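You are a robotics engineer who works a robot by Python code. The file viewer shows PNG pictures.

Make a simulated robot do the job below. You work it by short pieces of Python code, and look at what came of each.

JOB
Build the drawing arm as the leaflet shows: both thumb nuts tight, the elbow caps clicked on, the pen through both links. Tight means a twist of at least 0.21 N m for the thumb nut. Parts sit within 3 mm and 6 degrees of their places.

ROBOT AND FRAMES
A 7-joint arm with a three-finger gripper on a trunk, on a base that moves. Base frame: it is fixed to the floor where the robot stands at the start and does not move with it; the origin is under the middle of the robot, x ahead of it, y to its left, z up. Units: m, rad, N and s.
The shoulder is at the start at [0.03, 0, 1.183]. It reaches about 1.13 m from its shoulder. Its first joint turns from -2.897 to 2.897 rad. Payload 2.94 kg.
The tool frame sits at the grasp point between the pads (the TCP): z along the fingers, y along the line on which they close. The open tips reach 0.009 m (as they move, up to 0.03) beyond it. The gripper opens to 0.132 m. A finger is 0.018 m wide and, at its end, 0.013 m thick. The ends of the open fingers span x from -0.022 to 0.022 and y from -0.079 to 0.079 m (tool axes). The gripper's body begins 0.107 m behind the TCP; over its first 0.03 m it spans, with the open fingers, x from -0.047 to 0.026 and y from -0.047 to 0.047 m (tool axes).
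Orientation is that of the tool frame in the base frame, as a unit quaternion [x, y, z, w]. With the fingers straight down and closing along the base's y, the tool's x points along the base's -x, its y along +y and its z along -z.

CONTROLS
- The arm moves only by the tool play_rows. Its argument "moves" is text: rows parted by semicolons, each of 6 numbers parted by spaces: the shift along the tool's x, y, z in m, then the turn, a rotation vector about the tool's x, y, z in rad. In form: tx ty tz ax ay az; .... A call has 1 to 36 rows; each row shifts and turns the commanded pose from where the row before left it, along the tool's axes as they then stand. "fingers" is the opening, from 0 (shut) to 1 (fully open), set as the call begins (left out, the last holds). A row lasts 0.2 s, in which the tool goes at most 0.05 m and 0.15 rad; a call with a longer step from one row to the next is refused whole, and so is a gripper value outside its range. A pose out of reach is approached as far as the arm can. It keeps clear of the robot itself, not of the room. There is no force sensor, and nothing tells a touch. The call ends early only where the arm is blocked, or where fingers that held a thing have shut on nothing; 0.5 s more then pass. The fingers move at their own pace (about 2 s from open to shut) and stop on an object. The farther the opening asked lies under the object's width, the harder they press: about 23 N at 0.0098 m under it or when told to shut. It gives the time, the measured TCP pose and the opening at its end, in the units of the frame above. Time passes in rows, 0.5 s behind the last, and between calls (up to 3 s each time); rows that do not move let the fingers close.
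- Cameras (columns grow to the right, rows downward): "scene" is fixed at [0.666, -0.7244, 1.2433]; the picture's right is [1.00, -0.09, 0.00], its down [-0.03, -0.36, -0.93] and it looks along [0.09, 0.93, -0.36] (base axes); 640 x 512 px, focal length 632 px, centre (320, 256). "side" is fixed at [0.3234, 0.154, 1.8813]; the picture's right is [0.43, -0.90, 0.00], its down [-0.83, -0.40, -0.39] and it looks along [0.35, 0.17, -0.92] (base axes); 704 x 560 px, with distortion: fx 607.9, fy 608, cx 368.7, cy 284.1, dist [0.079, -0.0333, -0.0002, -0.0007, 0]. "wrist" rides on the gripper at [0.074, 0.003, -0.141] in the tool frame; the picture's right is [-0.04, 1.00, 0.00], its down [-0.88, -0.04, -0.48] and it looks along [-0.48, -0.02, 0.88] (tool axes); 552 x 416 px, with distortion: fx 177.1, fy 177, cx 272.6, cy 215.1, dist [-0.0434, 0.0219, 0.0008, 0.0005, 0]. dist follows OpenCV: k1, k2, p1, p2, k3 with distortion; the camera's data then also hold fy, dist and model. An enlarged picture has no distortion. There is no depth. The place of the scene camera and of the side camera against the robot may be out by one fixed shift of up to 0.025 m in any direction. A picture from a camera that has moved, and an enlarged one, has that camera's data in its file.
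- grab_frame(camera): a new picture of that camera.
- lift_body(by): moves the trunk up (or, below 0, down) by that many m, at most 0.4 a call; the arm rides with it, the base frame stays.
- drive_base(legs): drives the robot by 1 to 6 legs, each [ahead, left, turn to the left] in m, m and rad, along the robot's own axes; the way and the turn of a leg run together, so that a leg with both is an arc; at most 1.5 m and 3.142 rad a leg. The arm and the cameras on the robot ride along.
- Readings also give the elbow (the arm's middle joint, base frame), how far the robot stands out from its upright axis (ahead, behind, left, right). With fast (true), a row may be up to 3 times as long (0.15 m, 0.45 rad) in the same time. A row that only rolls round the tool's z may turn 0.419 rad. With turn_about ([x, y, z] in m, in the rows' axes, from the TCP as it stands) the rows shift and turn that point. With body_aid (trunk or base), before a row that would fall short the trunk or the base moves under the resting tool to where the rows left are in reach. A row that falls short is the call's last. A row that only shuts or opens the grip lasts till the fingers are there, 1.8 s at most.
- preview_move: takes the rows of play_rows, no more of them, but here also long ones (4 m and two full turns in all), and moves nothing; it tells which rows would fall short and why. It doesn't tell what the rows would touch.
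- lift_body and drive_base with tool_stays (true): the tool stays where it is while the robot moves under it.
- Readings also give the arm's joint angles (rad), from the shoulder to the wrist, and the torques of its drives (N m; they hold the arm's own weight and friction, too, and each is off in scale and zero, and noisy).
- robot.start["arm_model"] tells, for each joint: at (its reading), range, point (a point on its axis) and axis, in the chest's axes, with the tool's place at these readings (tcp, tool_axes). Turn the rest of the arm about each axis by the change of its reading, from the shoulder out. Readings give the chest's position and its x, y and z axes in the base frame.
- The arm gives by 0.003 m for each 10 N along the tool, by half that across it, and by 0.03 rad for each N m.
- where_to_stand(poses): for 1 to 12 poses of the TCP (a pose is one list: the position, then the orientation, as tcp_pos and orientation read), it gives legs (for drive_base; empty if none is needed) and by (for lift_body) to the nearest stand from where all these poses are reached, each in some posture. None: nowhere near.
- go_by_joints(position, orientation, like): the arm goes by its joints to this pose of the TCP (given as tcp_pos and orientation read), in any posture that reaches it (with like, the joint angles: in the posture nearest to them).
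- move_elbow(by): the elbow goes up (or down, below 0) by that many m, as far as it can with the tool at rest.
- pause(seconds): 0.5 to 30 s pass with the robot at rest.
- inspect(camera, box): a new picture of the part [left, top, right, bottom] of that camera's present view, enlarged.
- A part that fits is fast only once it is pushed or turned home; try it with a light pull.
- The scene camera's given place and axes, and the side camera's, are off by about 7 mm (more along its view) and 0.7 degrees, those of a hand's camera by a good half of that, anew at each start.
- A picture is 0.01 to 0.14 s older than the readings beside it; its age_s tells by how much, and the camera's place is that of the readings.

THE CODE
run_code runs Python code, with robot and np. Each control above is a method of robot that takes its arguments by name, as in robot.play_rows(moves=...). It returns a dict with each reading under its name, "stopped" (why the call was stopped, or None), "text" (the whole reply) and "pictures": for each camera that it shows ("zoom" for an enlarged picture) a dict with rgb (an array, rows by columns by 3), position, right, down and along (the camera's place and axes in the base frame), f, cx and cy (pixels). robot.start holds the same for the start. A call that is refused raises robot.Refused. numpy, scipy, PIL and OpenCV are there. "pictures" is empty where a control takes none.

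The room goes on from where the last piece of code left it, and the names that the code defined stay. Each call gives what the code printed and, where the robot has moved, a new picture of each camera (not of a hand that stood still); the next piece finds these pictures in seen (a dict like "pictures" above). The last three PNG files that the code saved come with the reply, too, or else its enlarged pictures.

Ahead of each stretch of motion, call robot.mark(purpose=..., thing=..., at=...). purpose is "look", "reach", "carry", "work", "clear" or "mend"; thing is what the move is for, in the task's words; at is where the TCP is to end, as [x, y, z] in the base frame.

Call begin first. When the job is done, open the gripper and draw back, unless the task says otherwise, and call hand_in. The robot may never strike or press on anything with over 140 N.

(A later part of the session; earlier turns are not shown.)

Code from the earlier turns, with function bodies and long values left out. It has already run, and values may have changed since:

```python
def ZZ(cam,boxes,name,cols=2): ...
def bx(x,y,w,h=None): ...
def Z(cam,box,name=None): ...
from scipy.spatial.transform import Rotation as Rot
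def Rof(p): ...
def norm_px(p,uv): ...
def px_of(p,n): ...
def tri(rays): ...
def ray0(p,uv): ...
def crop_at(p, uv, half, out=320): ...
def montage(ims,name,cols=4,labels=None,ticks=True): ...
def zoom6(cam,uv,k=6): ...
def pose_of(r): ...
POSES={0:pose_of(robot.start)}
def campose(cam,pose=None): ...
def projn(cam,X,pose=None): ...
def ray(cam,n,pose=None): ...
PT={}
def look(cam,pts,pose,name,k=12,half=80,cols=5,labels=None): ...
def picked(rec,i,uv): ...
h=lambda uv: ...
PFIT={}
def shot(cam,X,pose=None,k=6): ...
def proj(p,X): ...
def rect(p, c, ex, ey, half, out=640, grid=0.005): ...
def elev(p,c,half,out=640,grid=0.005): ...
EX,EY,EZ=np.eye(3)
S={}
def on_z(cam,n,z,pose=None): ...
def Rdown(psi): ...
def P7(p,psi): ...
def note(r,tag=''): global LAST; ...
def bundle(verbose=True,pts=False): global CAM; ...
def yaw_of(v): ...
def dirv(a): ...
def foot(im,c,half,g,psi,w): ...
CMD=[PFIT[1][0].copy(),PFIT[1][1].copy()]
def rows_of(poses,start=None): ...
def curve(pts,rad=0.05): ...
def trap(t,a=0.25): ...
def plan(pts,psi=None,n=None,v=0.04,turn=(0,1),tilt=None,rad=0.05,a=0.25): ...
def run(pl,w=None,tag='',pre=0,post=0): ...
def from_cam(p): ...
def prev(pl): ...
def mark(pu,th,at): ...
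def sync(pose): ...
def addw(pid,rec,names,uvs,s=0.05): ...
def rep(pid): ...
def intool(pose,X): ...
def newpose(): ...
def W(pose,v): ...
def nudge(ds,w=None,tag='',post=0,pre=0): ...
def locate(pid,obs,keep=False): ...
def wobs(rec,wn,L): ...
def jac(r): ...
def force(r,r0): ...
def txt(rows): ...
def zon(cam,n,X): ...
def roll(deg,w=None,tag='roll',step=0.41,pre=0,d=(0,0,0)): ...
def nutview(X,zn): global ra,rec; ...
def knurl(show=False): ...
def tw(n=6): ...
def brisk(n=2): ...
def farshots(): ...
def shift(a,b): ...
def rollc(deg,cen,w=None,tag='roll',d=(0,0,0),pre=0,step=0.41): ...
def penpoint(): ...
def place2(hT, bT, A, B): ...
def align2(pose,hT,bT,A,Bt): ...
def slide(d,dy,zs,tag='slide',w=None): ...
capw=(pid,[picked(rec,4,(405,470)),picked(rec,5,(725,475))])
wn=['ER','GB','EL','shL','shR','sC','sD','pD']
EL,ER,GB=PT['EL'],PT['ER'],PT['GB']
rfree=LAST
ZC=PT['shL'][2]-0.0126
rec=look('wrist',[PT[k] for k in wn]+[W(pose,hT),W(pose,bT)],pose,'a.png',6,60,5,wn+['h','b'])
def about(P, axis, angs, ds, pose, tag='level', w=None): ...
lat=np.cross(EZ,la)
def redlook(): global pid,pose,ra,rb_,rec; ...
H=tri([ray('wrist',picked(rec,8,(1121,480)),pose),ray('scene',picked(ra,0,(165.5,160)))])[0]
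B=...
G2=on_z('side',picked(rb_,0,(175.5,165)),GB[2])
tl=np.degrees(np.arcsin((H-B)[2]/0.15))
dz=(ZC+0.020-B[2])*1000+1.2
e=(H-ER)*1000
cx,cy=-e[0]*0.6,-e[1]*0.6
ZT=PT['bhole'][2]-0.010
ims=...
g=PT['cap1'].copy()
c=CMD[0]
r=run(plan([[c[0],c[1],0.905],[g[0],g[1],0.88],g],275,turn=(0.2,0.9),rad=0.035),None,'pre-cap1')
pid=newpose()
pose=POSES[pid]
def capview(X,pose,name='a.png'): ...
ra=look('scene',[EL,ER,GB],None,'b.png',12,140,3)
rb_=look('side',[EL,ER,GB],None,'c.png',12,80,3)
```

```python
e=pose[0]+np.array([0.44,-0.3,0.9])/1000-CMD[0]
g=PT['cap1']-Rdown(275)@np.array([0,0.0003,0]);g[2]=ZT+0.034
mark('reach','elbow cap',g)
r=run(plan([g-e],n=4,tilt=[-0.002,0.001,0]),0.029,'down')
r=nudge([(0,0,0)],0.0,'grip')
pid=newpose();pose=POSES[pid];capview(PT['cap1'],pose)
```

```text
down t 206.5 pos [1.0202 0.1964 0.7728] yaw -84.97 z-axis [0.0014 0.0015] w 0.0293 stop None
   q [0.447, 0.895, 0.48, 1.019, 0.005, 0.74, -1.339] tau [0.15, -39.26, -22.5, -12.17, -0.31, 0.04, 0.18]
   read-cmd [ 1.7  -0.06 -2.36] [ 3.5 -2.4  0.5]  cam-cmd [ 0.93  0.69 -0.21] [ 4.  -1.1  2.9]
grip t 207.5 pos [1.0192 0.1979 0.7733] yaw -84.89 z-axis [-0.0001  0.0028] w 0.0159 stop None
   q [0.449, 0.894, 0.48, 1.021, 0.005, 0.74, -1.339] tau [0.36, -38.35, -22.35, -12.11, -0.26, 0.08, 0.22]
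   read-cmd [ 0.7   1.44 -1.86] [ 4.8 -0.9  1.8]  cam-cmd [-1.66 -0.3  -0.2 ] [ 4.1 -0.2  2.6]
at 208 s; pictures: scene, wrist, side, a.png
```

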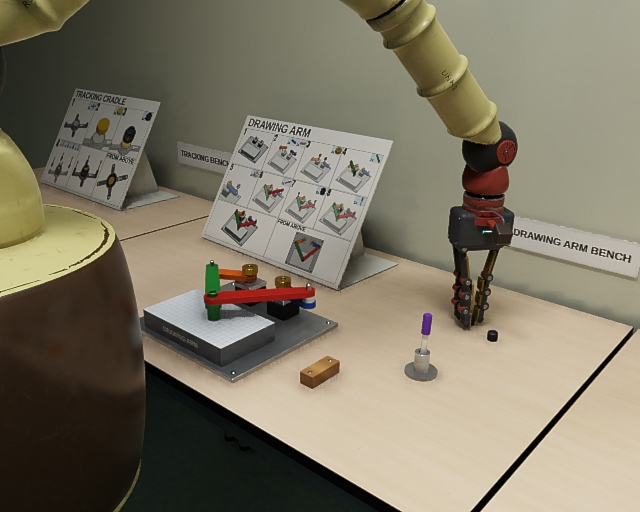

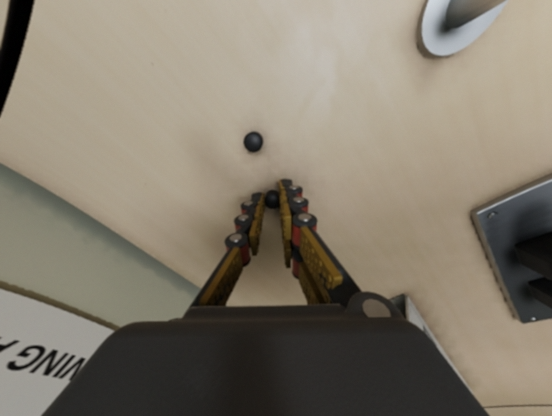

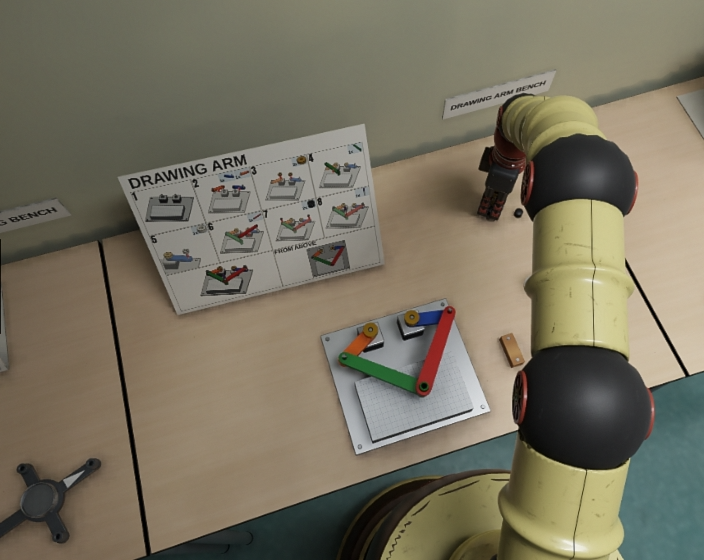

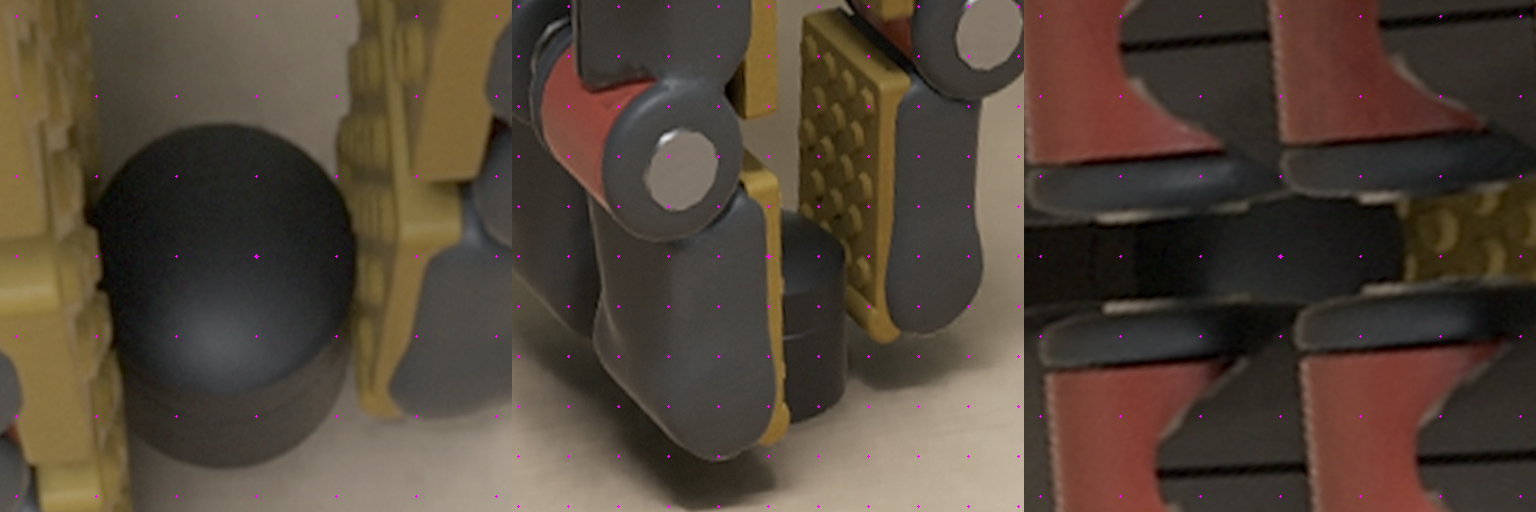

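```python
cT=intool(pose,PT['cap1']+np.array([-2.2,-0.25,0])/1000);print(cT*1000)
tgt=EL+[0,0,0.013+0.005]-Rdown(275)@cT;c=CMD[0]
mark('carry','elbow cap',tgt)
r=run(plan([[c[0],c[1],0.895],[tgt[0],tgt[1],0.90],tgt],275,rad=0.035,tilt=[-0.002,0.001,0]),None,'over-EL')
pid=newpose();pose=POSES[pid]
wn=['shL','shR','pB','pA','pC','sC','lBR','GB']
rec=look('wrist',[PT[k] for k in wn],pose,'b.png',6,60,4,wn)
X=W(pose,cT);capview(X,pose)
```

```text
[ 0.7431  0.291  22.8549]
over-EL t 212.6 pos [0.5837 0.3191 0.8587] yaw -84.89 z-axis [ 0. -0.] w 0.0159 stop None
   q [-0.187, 0.148, 0.791, 1.834, 0.003, 0.363, -0.703] tau [0.06, -21.7, -17.12, -7.95, -0.37, 0.0, 0.27]
   read-cmd [ 0.92 -0.38 -1.17] [ 2.  -1.   1.8]  cam-cmd [ 0.26 -0.95 -0.63] [ 3.8 -0.7  0.7]
at 213 s; pictures: scene, wrist, side, b.png, a.png
```

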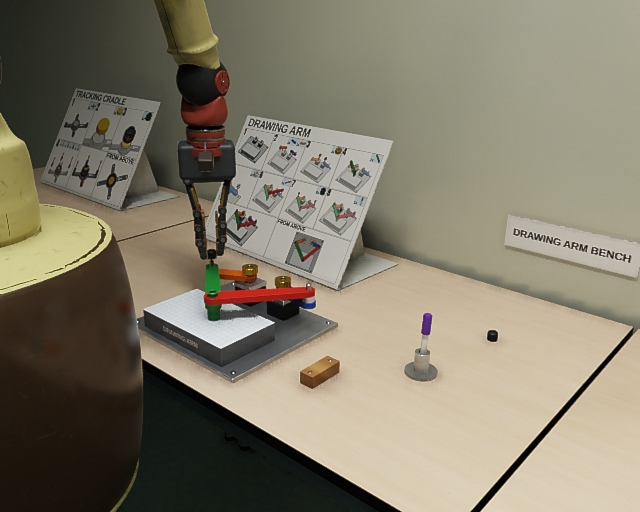

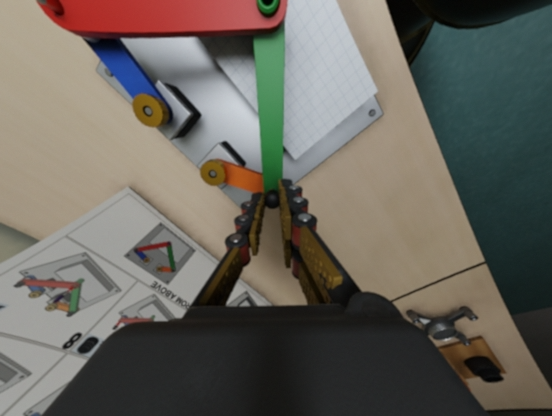

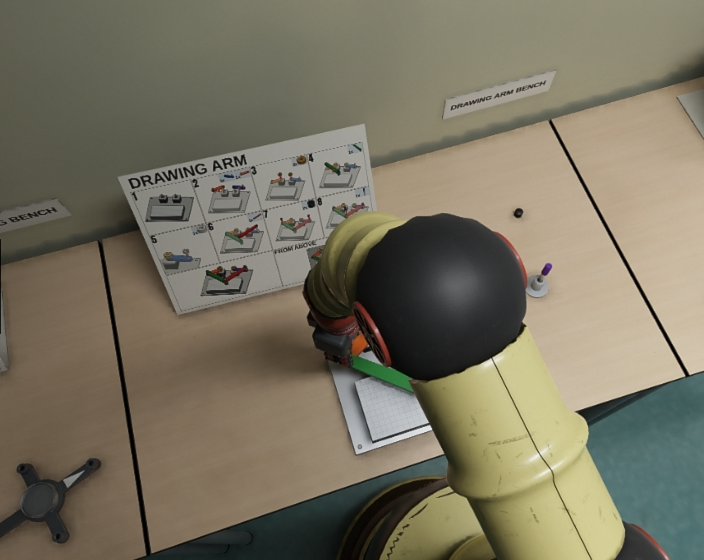

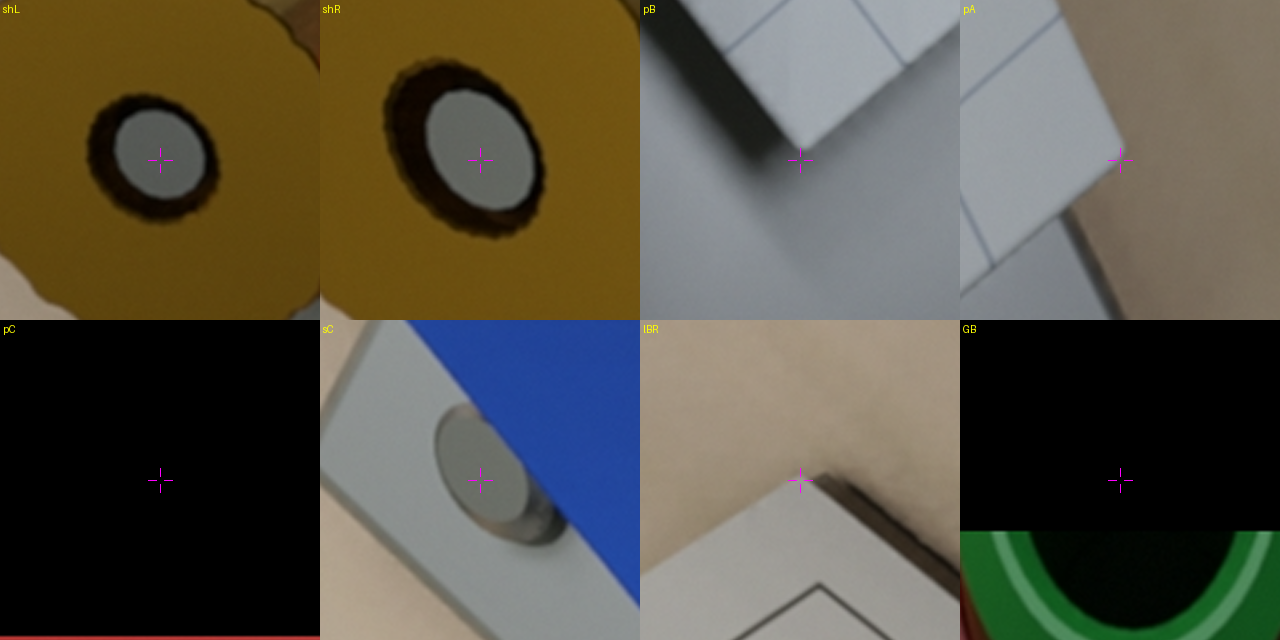

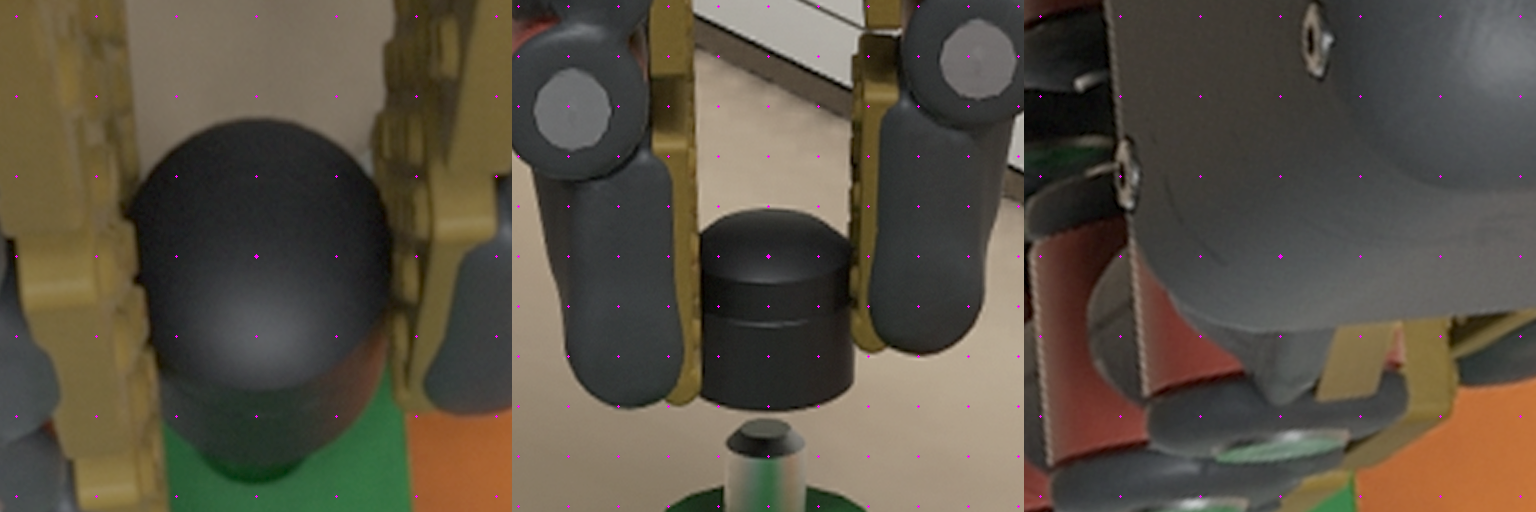

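```python
def capfit(X,p0,uvw,uvs,pose):
    nw=projn('wrist',X+np.array([uvw[0]-256,256-uvw[1],0])/16000,p0)[0]
    t,_=campose('scene');d=X-t;ex=np.array([d[1],-d[0],0]);ex/=np.linalg.norm(ex)
    ns=projn('scene',X+ex*(uvs[0]-768)/1e4+EZ*(256-uvs[1])/1e4)[0]
    N,er=tri([ray('wrist',nw,pose),ray('scene',ns)]);print('in tool',intool(pose,N)*1000,'gap',er[0]*2000);return intool(pose,N)
p0=pose
pose=locate(pid,wobs(rec,wn,[(0,(160.5,154),.05),(1,(480.5,150),.05),(2,(804,153),.15),(3,(1127,154),.15),(5,(483,468),.08),(6,(804,473),.15)]))
cT=capfit(X,p0,(258,254),(768.5,250),pose)
e=(W(pose,cT+[0,0,0.013])-EL)*1000;print(e);rfree=LAST
r=nudge([(-e[0],-e[1],-1),(-e[0],-e[1],-e[2]+1),(-e[0],-e[1],-e[2]-1),(-e[0],-e[1],-e[2]-3)],tag='start');F=force(r,rfree)
pid=newpose();pose=POSES[pid]
rec=look('wrist',[PT[k] for k in wn],pose,'b.png',6,60,4,wn)
X=EL+[0,0,0.010];capview(X,pose)
```

```text
loc [ 0.01  0.36 -0.09  0.77 -1.63  1.07] maxres 1.1
true [0.583  0.3189 0.8591] yaw -84.90 z-axis [0.0013 0.0026] true-cmd [ 0.26 -0.59 -0.72] [ 4.6 -2.3  1.8]
in tool [ 0.905   0.2461 22.2385] gap 0.14032565650562165
[ 0.3716 -0.6551  4.8902]
start t 213.9 pos [0.5822 0.3202 0.8496] yaw -84.81 z-axis [0.0027 0.003 ] w 0.0159 stop None
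   q [-0.19, 0.164, 0.799, 1.827, 0.0, 0.342, -0.696] tau [-0.39, -21.21, -16.66, -6.36, -0.11, 0.56, 0.1]
   read-cmd [-0.21  0.07 -2.38] [ 5.  -3.7  3.3]  cam-cmd [-0.79 -0.35 -2.58] [ 3.4 -4.   0.5]
   force on the world [-2.9 -0.7  0.9] (big joints only [-2.5 -1.8  1.9] ) twist -0.17
at 214 s; pictures: scene, wrist, side, b.png, a.png
```

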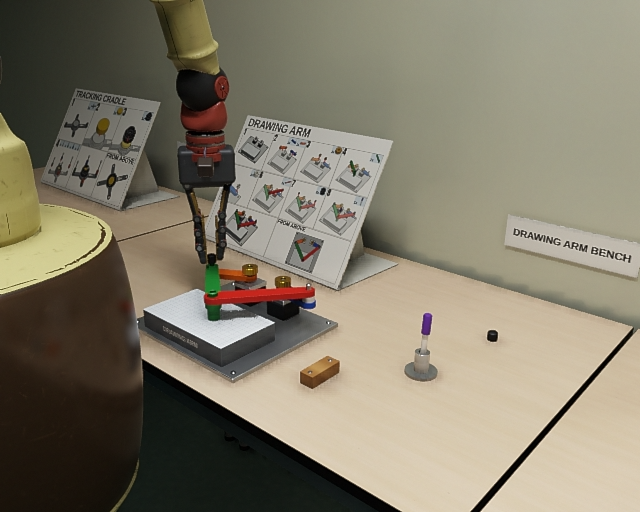

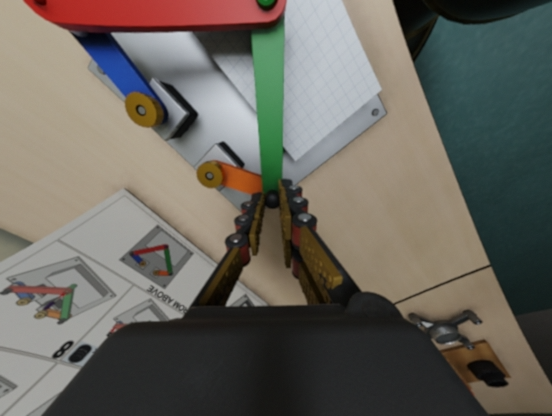

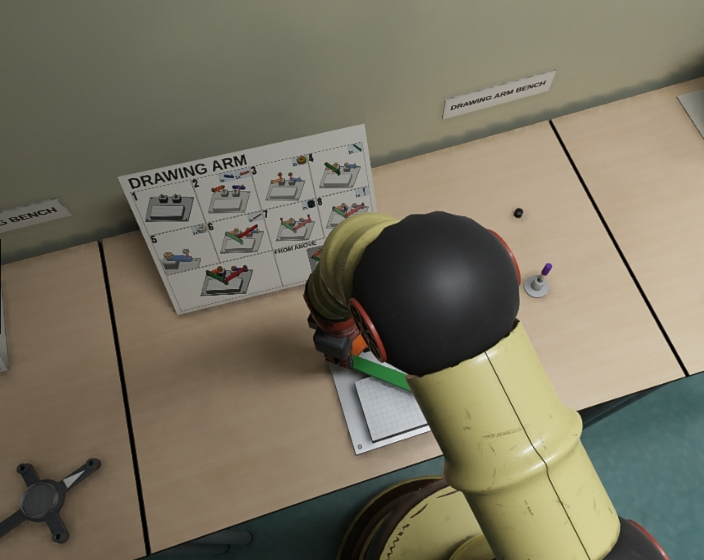

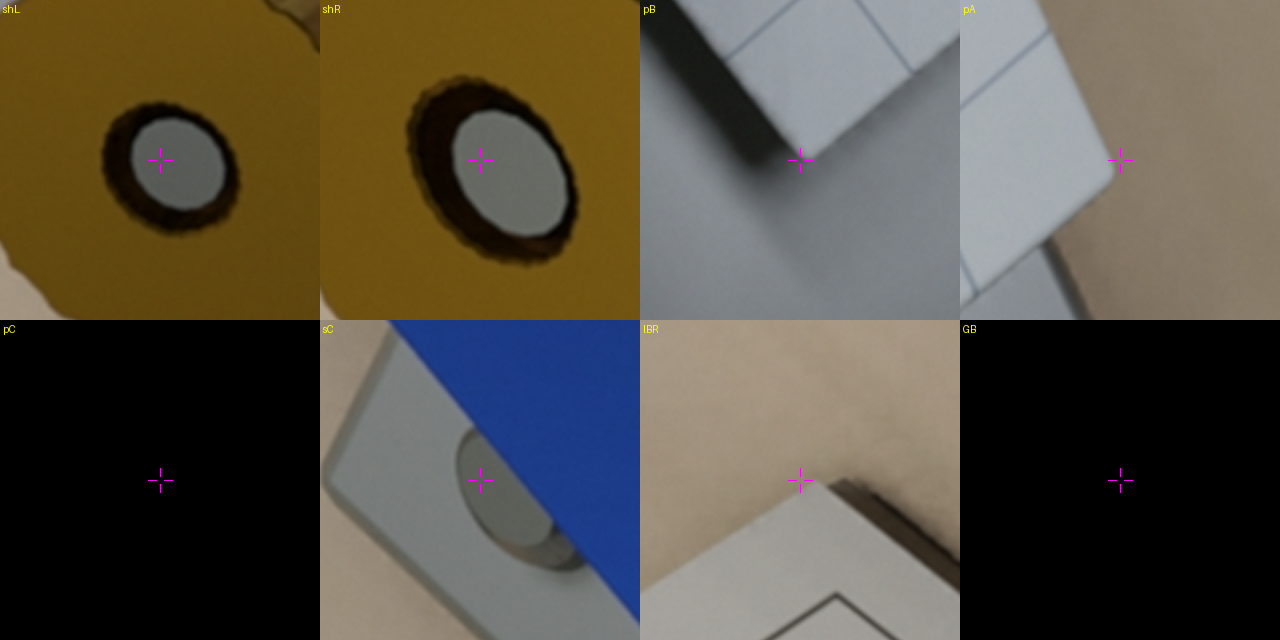

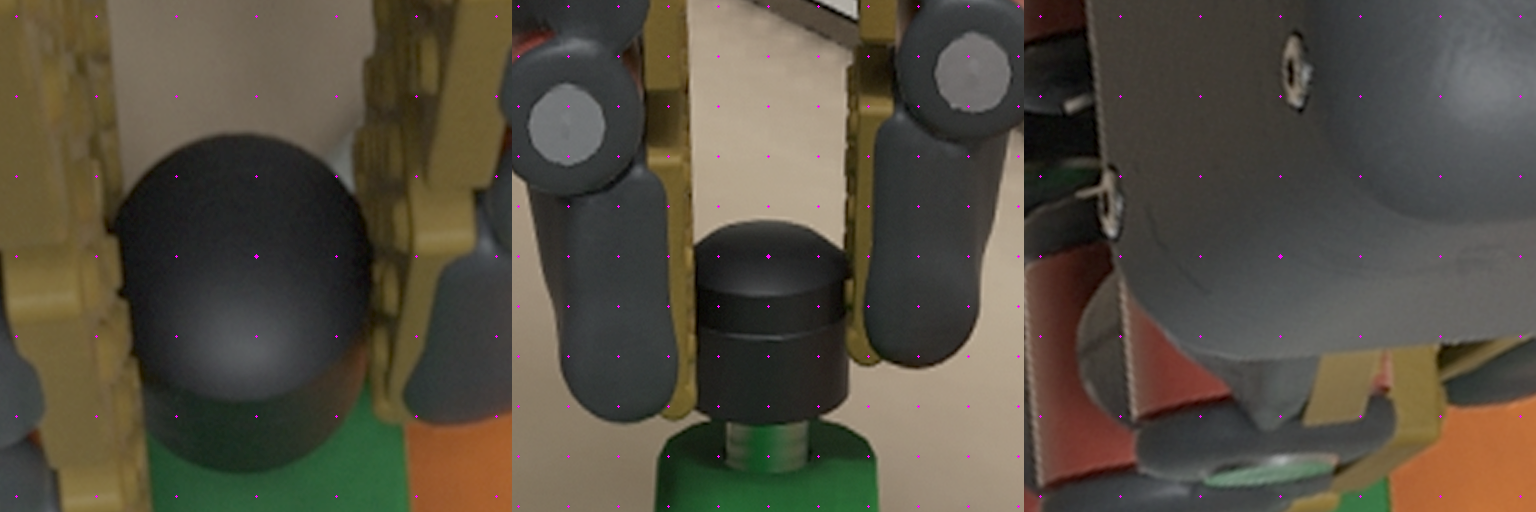

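```python
mark('work','elbow cap',CMD[0]-[0,0,0.0063])
r=nudge([(0.6,0.2,-2),(0.6,0.2,-5),(0.6,0.2,-8),(0.6,0.2,-11.5)],tag='press');F=force(r,rfree)
pid=newpose();pose=POSES[pid]
X=np.r_[EL[:2],ZC+0.023];capview(X,pose)
```

```text
press t 214.8 pos [0.5835 0.3201 0.8432] yaw -84.89 z-axis [0.0028 0.0001] w 0.0153 stop None
   q [-0.192, 0.182, 0.805, 1.813, -0.003, 0.337, -0.691] tau [-1.18, -15.01, -11.8, -5.9, -0.07, -0.43, 0.11]
   read-cmd [ 0.49 -0.23  2.72] [ 2.1 -3.8  1.8]  cam-cmd [-0.84 -0.9   3.89] [ 3.1 -5.5  1.3]
   force on the world [ -1.6   3.1 -16.6] (big joints only [ -1.6   2.8 -16.2] ) twist -0.16
at 215 s; pictures: scene, wrist, side, a.png
```

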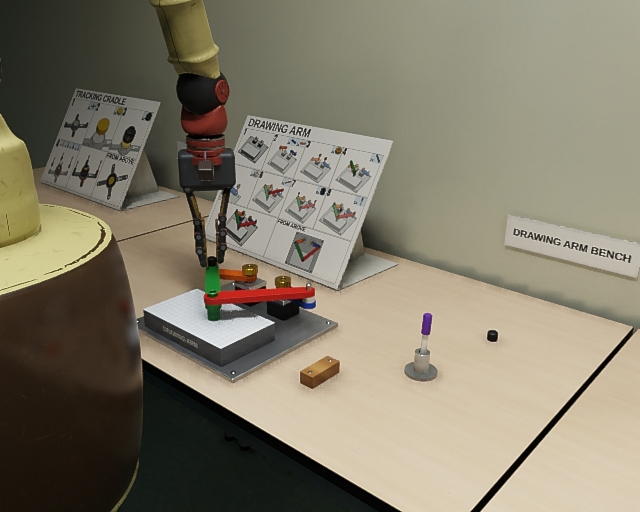

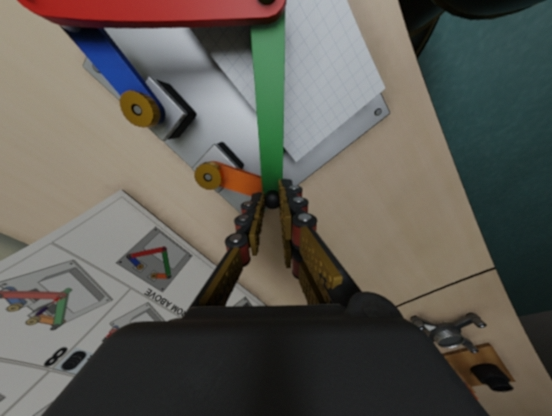

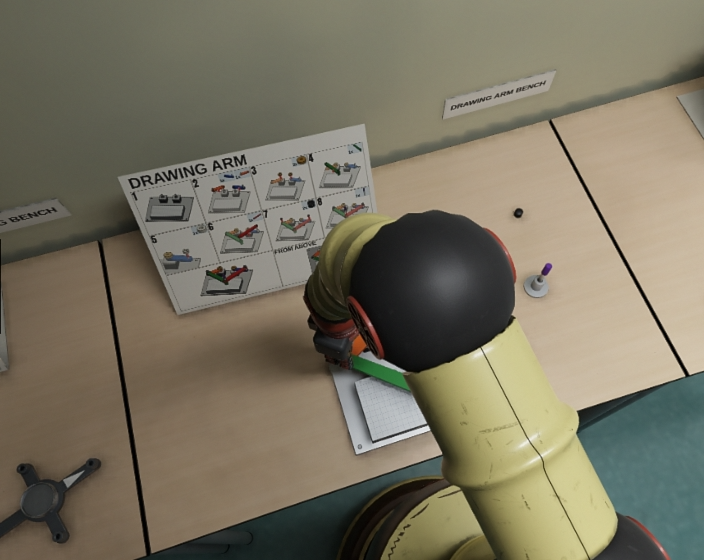

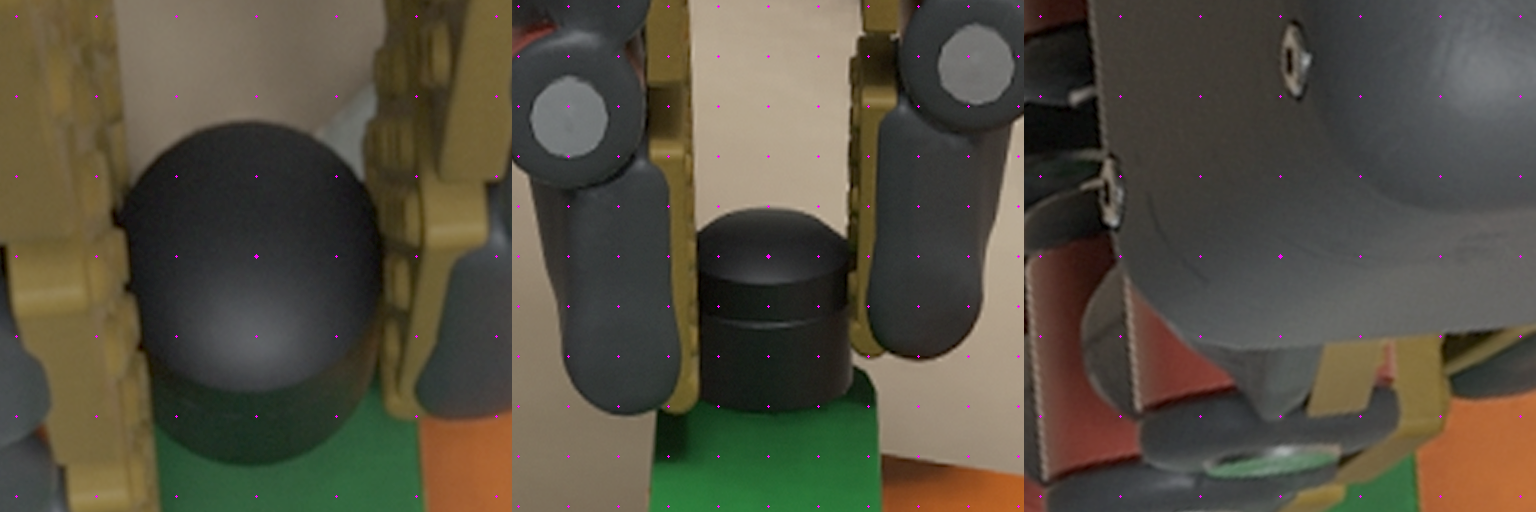

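```python
r=nudge([(0.2,-0.2,3.5),(0.2,-0.2,6.8)],tag='pull');F=force(r,rfree)
pid=newpose();pose=POSES[pid];capview(X,pose)
```

```text
pull t 215.4 pos [0.5836 0.3201 0.843 ] yaw -85.06 z-axis [0.0028 0.0001] w 0.0153 stop None
   q [-0.19, 0.178, 0.805, 1.817, -0.003, 0.339, -0.691] tau [0.12, -22.11, -17.46, -7.89, -0.05, 0.06, 0.19]
   read-cmd [ 0.39 -0.03 -4.28] [ 2.1 -3.8 -1. ]  cam-cmd [-0.91 -0.74 -3.23] [ 1.4 -4.5  1.8]
   force on the world [-1.6  0.8  1.1] (big joints only [-0.2 -0.5  1.4] ) twist -0.08
at 215 s; pictures: scene, wrist, side, a.png
```

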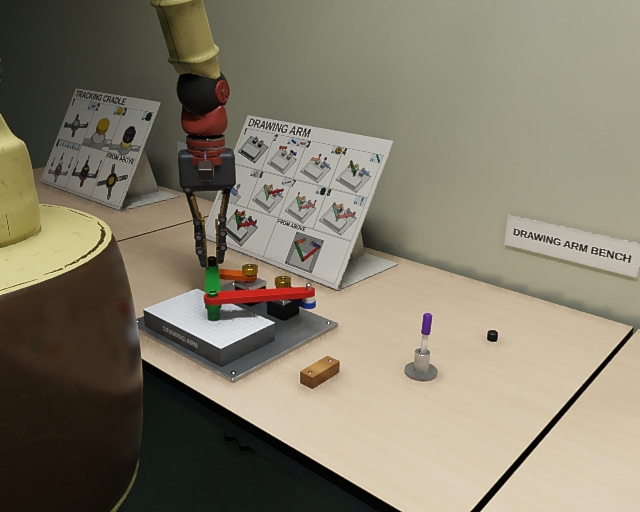

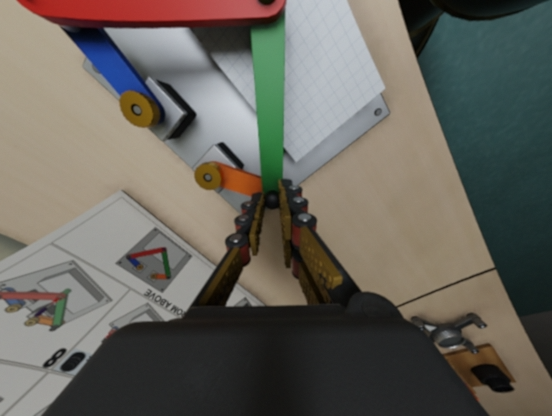

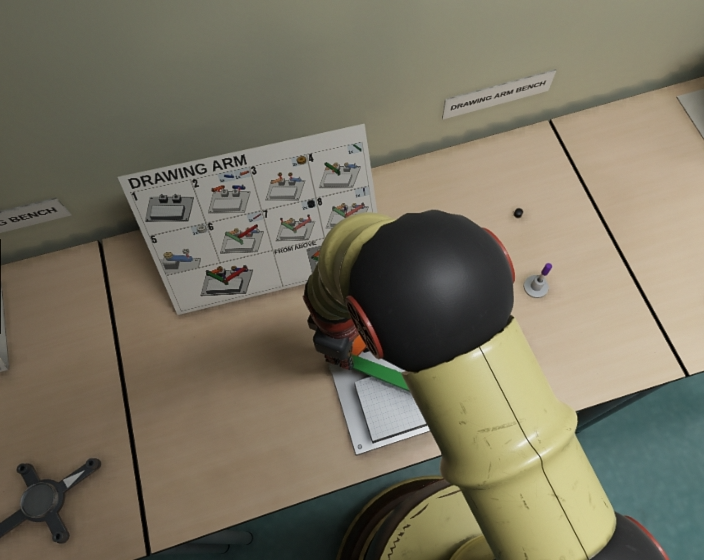

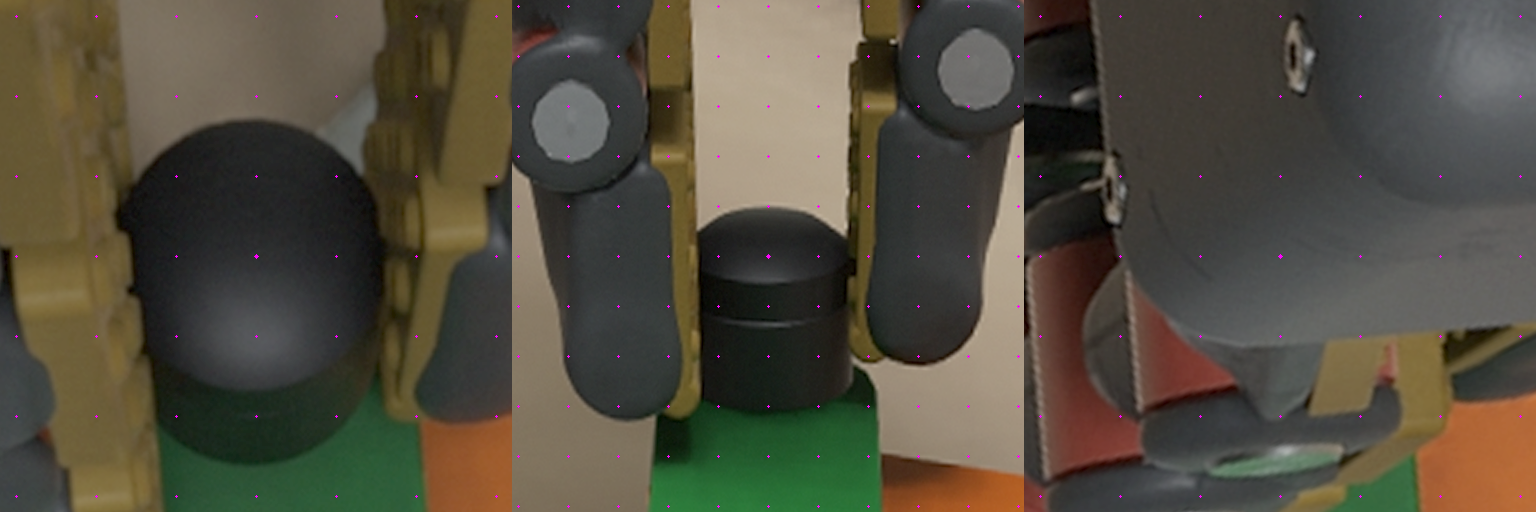

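```python
r=nudge([(0,0,1.5)],tag='pull');F=force(r,rfree)
pid=newpose();pose=POSES[pid];capview(X,pose)
```

```text
pull t 215.8 pos [0.5836 0.3201 0.843 ] yaw -85.06 z-axis [0.0028 0.0001] w 0.0153 stop None
   q [-0.19, 0.176, 0.805, 1.819, -0.002, 0.335, -0.695] tau [0.29, -24.58, -19.62, -8.5, -0.12, 0.4, 0.18]
   read-cmd [ 0.39 -0.03 -5.78] [ 2.1 -3.8 -1. ]  cam-cmd [-0.92 -0.79 -4.65] [ 2.5 -4.7  2.2]
   force on the world [-1.9 -0.5  8.3] (big joints only [-0.3 -1.4  8.1] ) twist -0.09
at 216 s; pictures: scene, wrist, side, a.png
```

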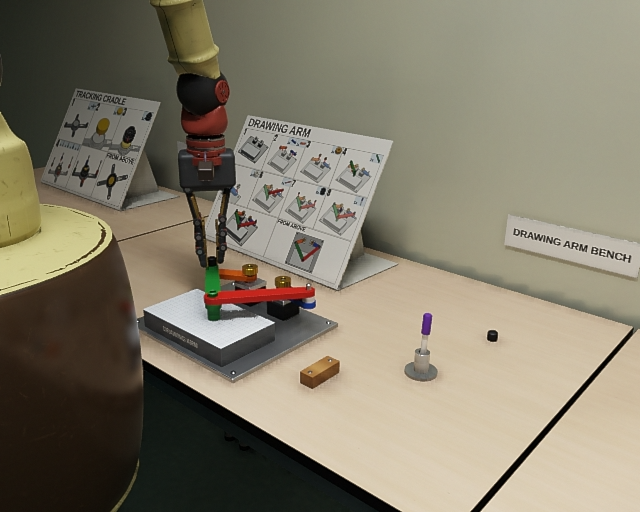

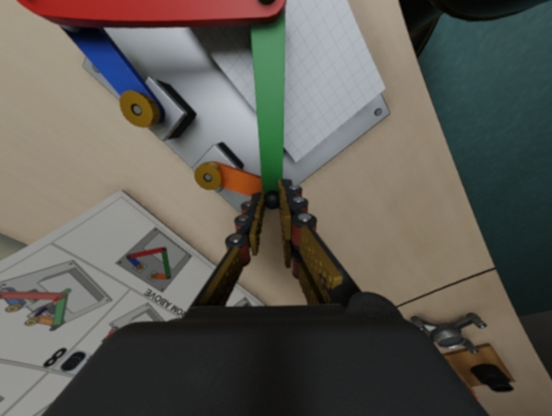

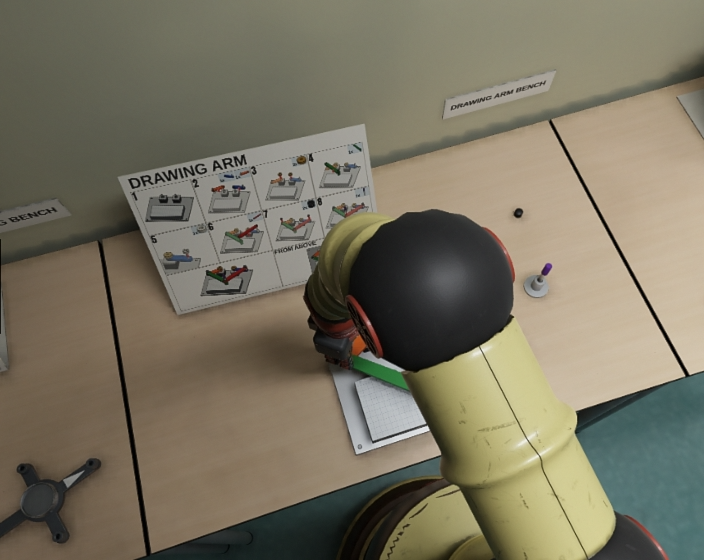

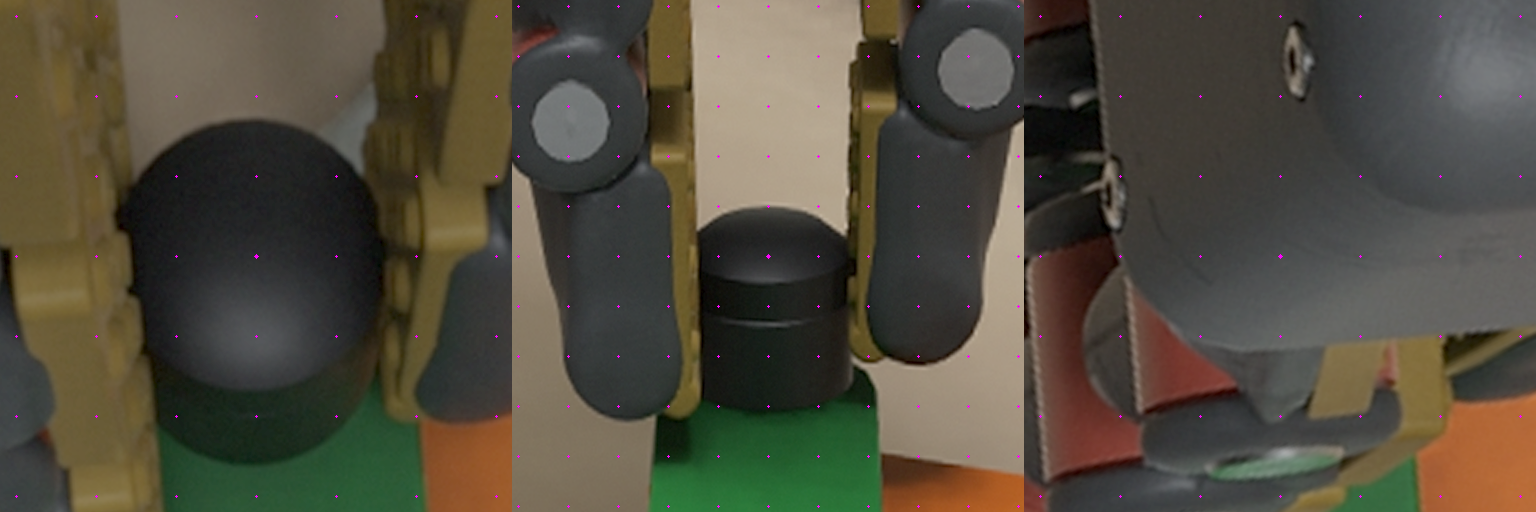

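```python
mark('clear','elbow cap',CMD[0])
r=nudge([(0,0,-1.5),(0,0,-1.5)],0.032,'open')
sync((CMD[0]+np.array([-0.2,-0.3,-1.0])/1000,Rot.from_rotvec([0.003,-0.002,0.0015]).as_matrix()@CMD[1]))
g=PT['cap2'].copy();g[2]=0.795;c=CMD[0]
mark('reach','elbow cap',g)
r=run(plan([[c[0],c[1],0.905],[g[0],g[1],0.885],g],265,turn=(0.2,0.9),rad=0.035),None,'pre-cap2')
pid=newpose();pose=POSES[pid];capview(PT['cap2'],pose)
Z('scene',bx(225,270,64),'b.png');None
```

```text
open t 216.8 pos [0.583  0.3212 0.8448] yaw -85.06 z-axis [0.0028 0.0001] w 0.0316 stop None
   q [-0.192, 0.175, 0.803, 1.819, -0.003, 0.34, -0.691] tau [0.21, -22.2, -17.56, -7.72, -0.19, 0.02, 0.13]
   read-cmd [-0.21  1.07 -2.48] [ 2.1 -3.8 -1. ]  cam-cmd [-1.29  0.21 -1.21] [ 1.8 -4.7  1.9]
pre-cap2 t 222.1 pos [1.0377 0.1418 0.7931] yaw -95.11 z-axis [-0.0015 -0.0013] w 0.0316 stop None
   q [0.529, 0.869, 0.473, 1.026, 0.0, 0.768, -1.237] tau [0.12, -38.19, -22.85, -12.76, -0.35, 0.0, 0.2]
   read-cmd [ 0.32  2.13 -1.9 ] [-1.4  1.5 -1.8]  cam-cmd [-2.27  0.82  0.01] [-2.4  1.9 -3.3]
at 222 s; pictures: scene, wrist, side, a.png, b.png
```

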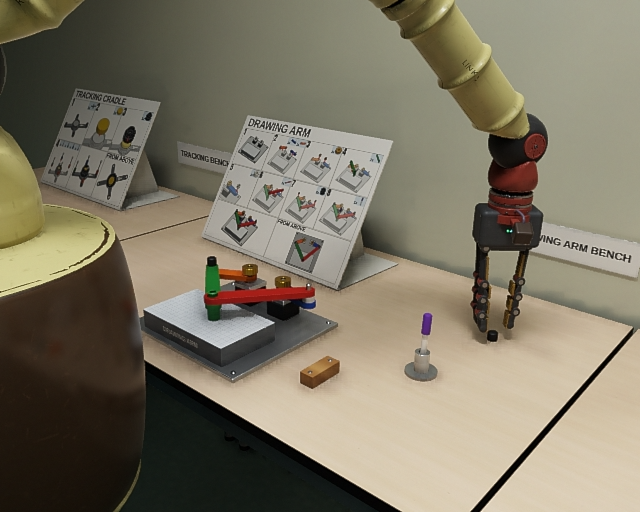

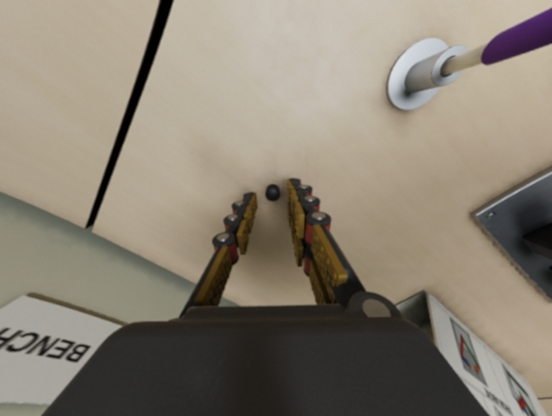

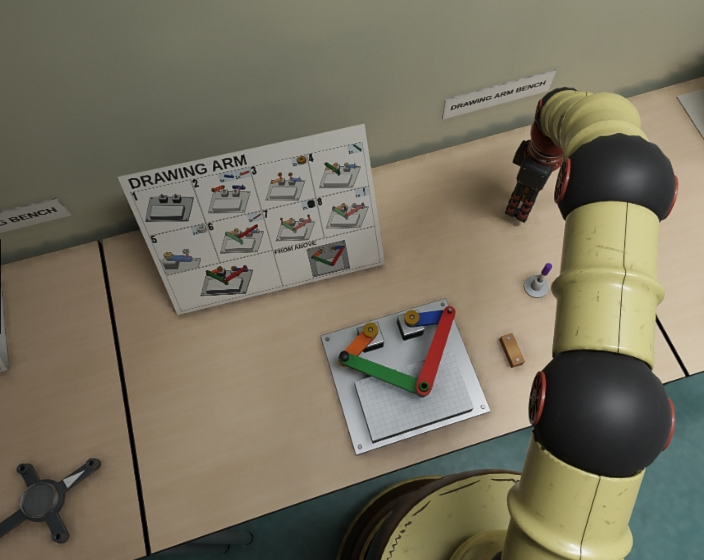

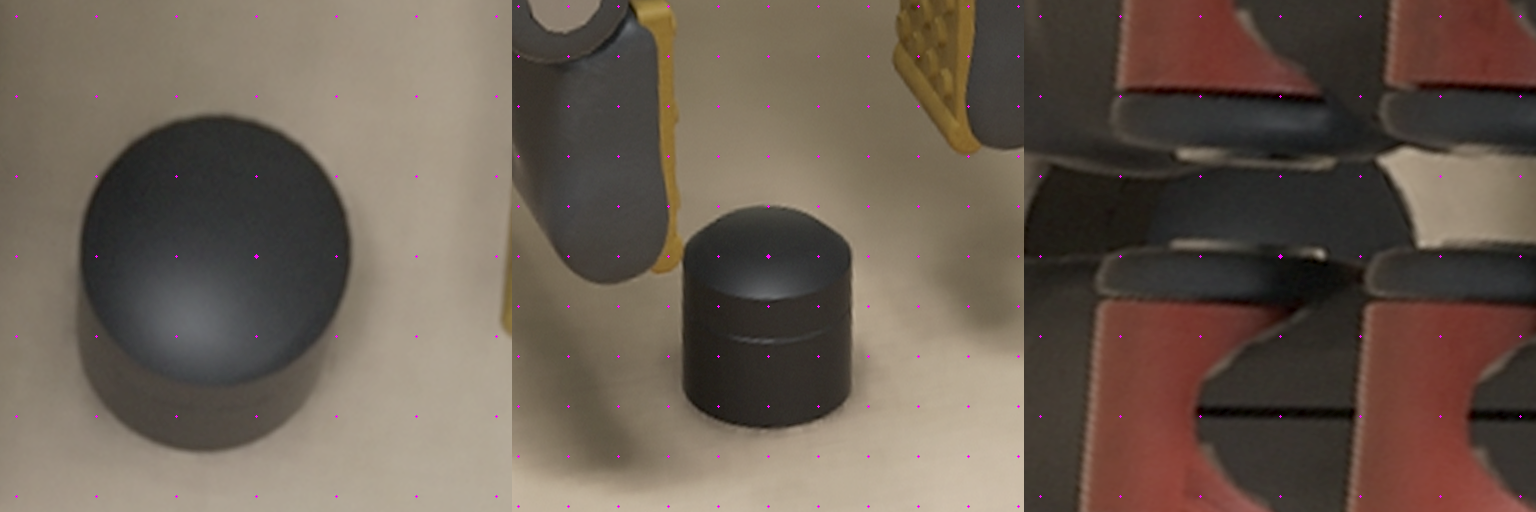

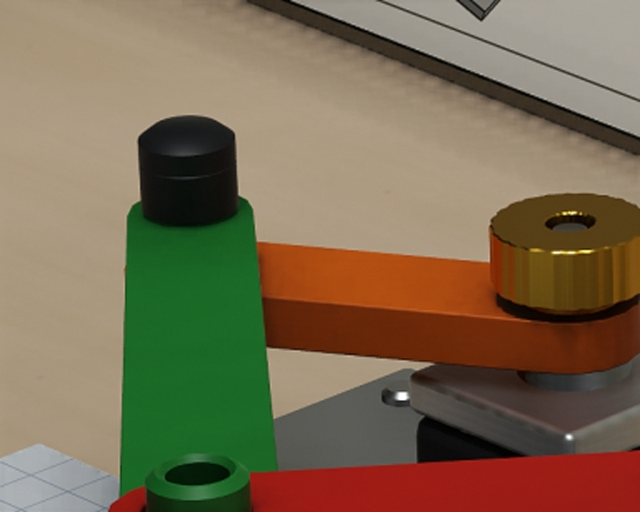

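```python
e=pose[0]+np.array([2.5,-0.2,-0.5])/1000-CMD[0]
g=PT['cap2']-Rdown(265)@np.array([0,0.0003,0]);g[2]=ZT+0.034
S['side','pen2']=shot('side',PT['pen']-[0,0,0.045],k=8)
mark('reach','elbow cap',g)
r=run(plan([g-e],n=4),None,'down')
r=nudge([(0,0,0)],0.0,'grip')
assert 0.0145<r['gripper_width']<0.0175
cT=np.array([0.0003,0.0003,0.0215])
tgt=ER+[0,0,0.013+0.005]-Rdown(265)@cT;c=CMD[0]
mark('carry','elbow cap',tgt)
r=run(plan([[c[0],c[1],0.895],[tgt[0],tgt[1],0.905],tgt],265,rad=0.035,v=0.035),None,'over-ER')
pid=newpose();pose=POSES[pid]
wn=['shL','shR','pA','pD','sD','sC','lBR','GB']
rec=look('wrist',[PT[k] for k in wn],pose,'b.png',6,60,4,wn)
X=W(pose,cT);capview(X,pose)
```

```text
down t 223.2 pos [1.0378 0.1396 0.7719] yaw -95.11 z-axis [-0.0015 -0.0013] w 0.0316 stop None
   q [0.531, 0.904, 0.476, 1.009, 0.0, 0.749, -1.239] tau [-0.25, -39.57, -22.82, -12.11, -0.36, 0.01, 0.23]
   read-cmd [ 0.34  0.58 -1.69] [-1.4  1.5 -1.8]  cam-cmd [-1.29 -0.25 -0.91] [-1.1  3.9 -2.5]
grip t 224.3 pos [1.0379 0.1392 0.7719] yaw -95.11 z-axis [-0.003  -0.0027] w 0.0161 stop None
   q [0.531, 0.906, 0.475, 1.007, 0.0, 0.75, -1.239] tau [-0.35, -38.15, -22.92, -12.56, -0.36, 0.13, 0.17]
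   read-cmd [ 0.44  0.18 -1.69] [-2.7  2.9 -1.8]  cam-cmd [-1.27 -0.57 -0.94] [-1.3  5.2 -2.6]
over-ER t 228.8 pos [0.7426 0.1835 0.8666] yaw -95.11 z-axis [-0.0016 -0.0042] w 0.0158 stop None
   q [0.283, 0.188, 0.757, 1.768, 0.0, 0.428, -0.991] tau [0.31, -23.33, -17.85, -8.81, -0.32, 0.01, 0.26]
   read-cmd [ 0.17  1.81 -1.81] [-4.2  1.6 -1.8]  cam-cmd [-0.44  0.67 -1.13] [-2.6  2.9 -3.7]
at 229 s; pictures: scene, wrist, side, b.png, a.png
```

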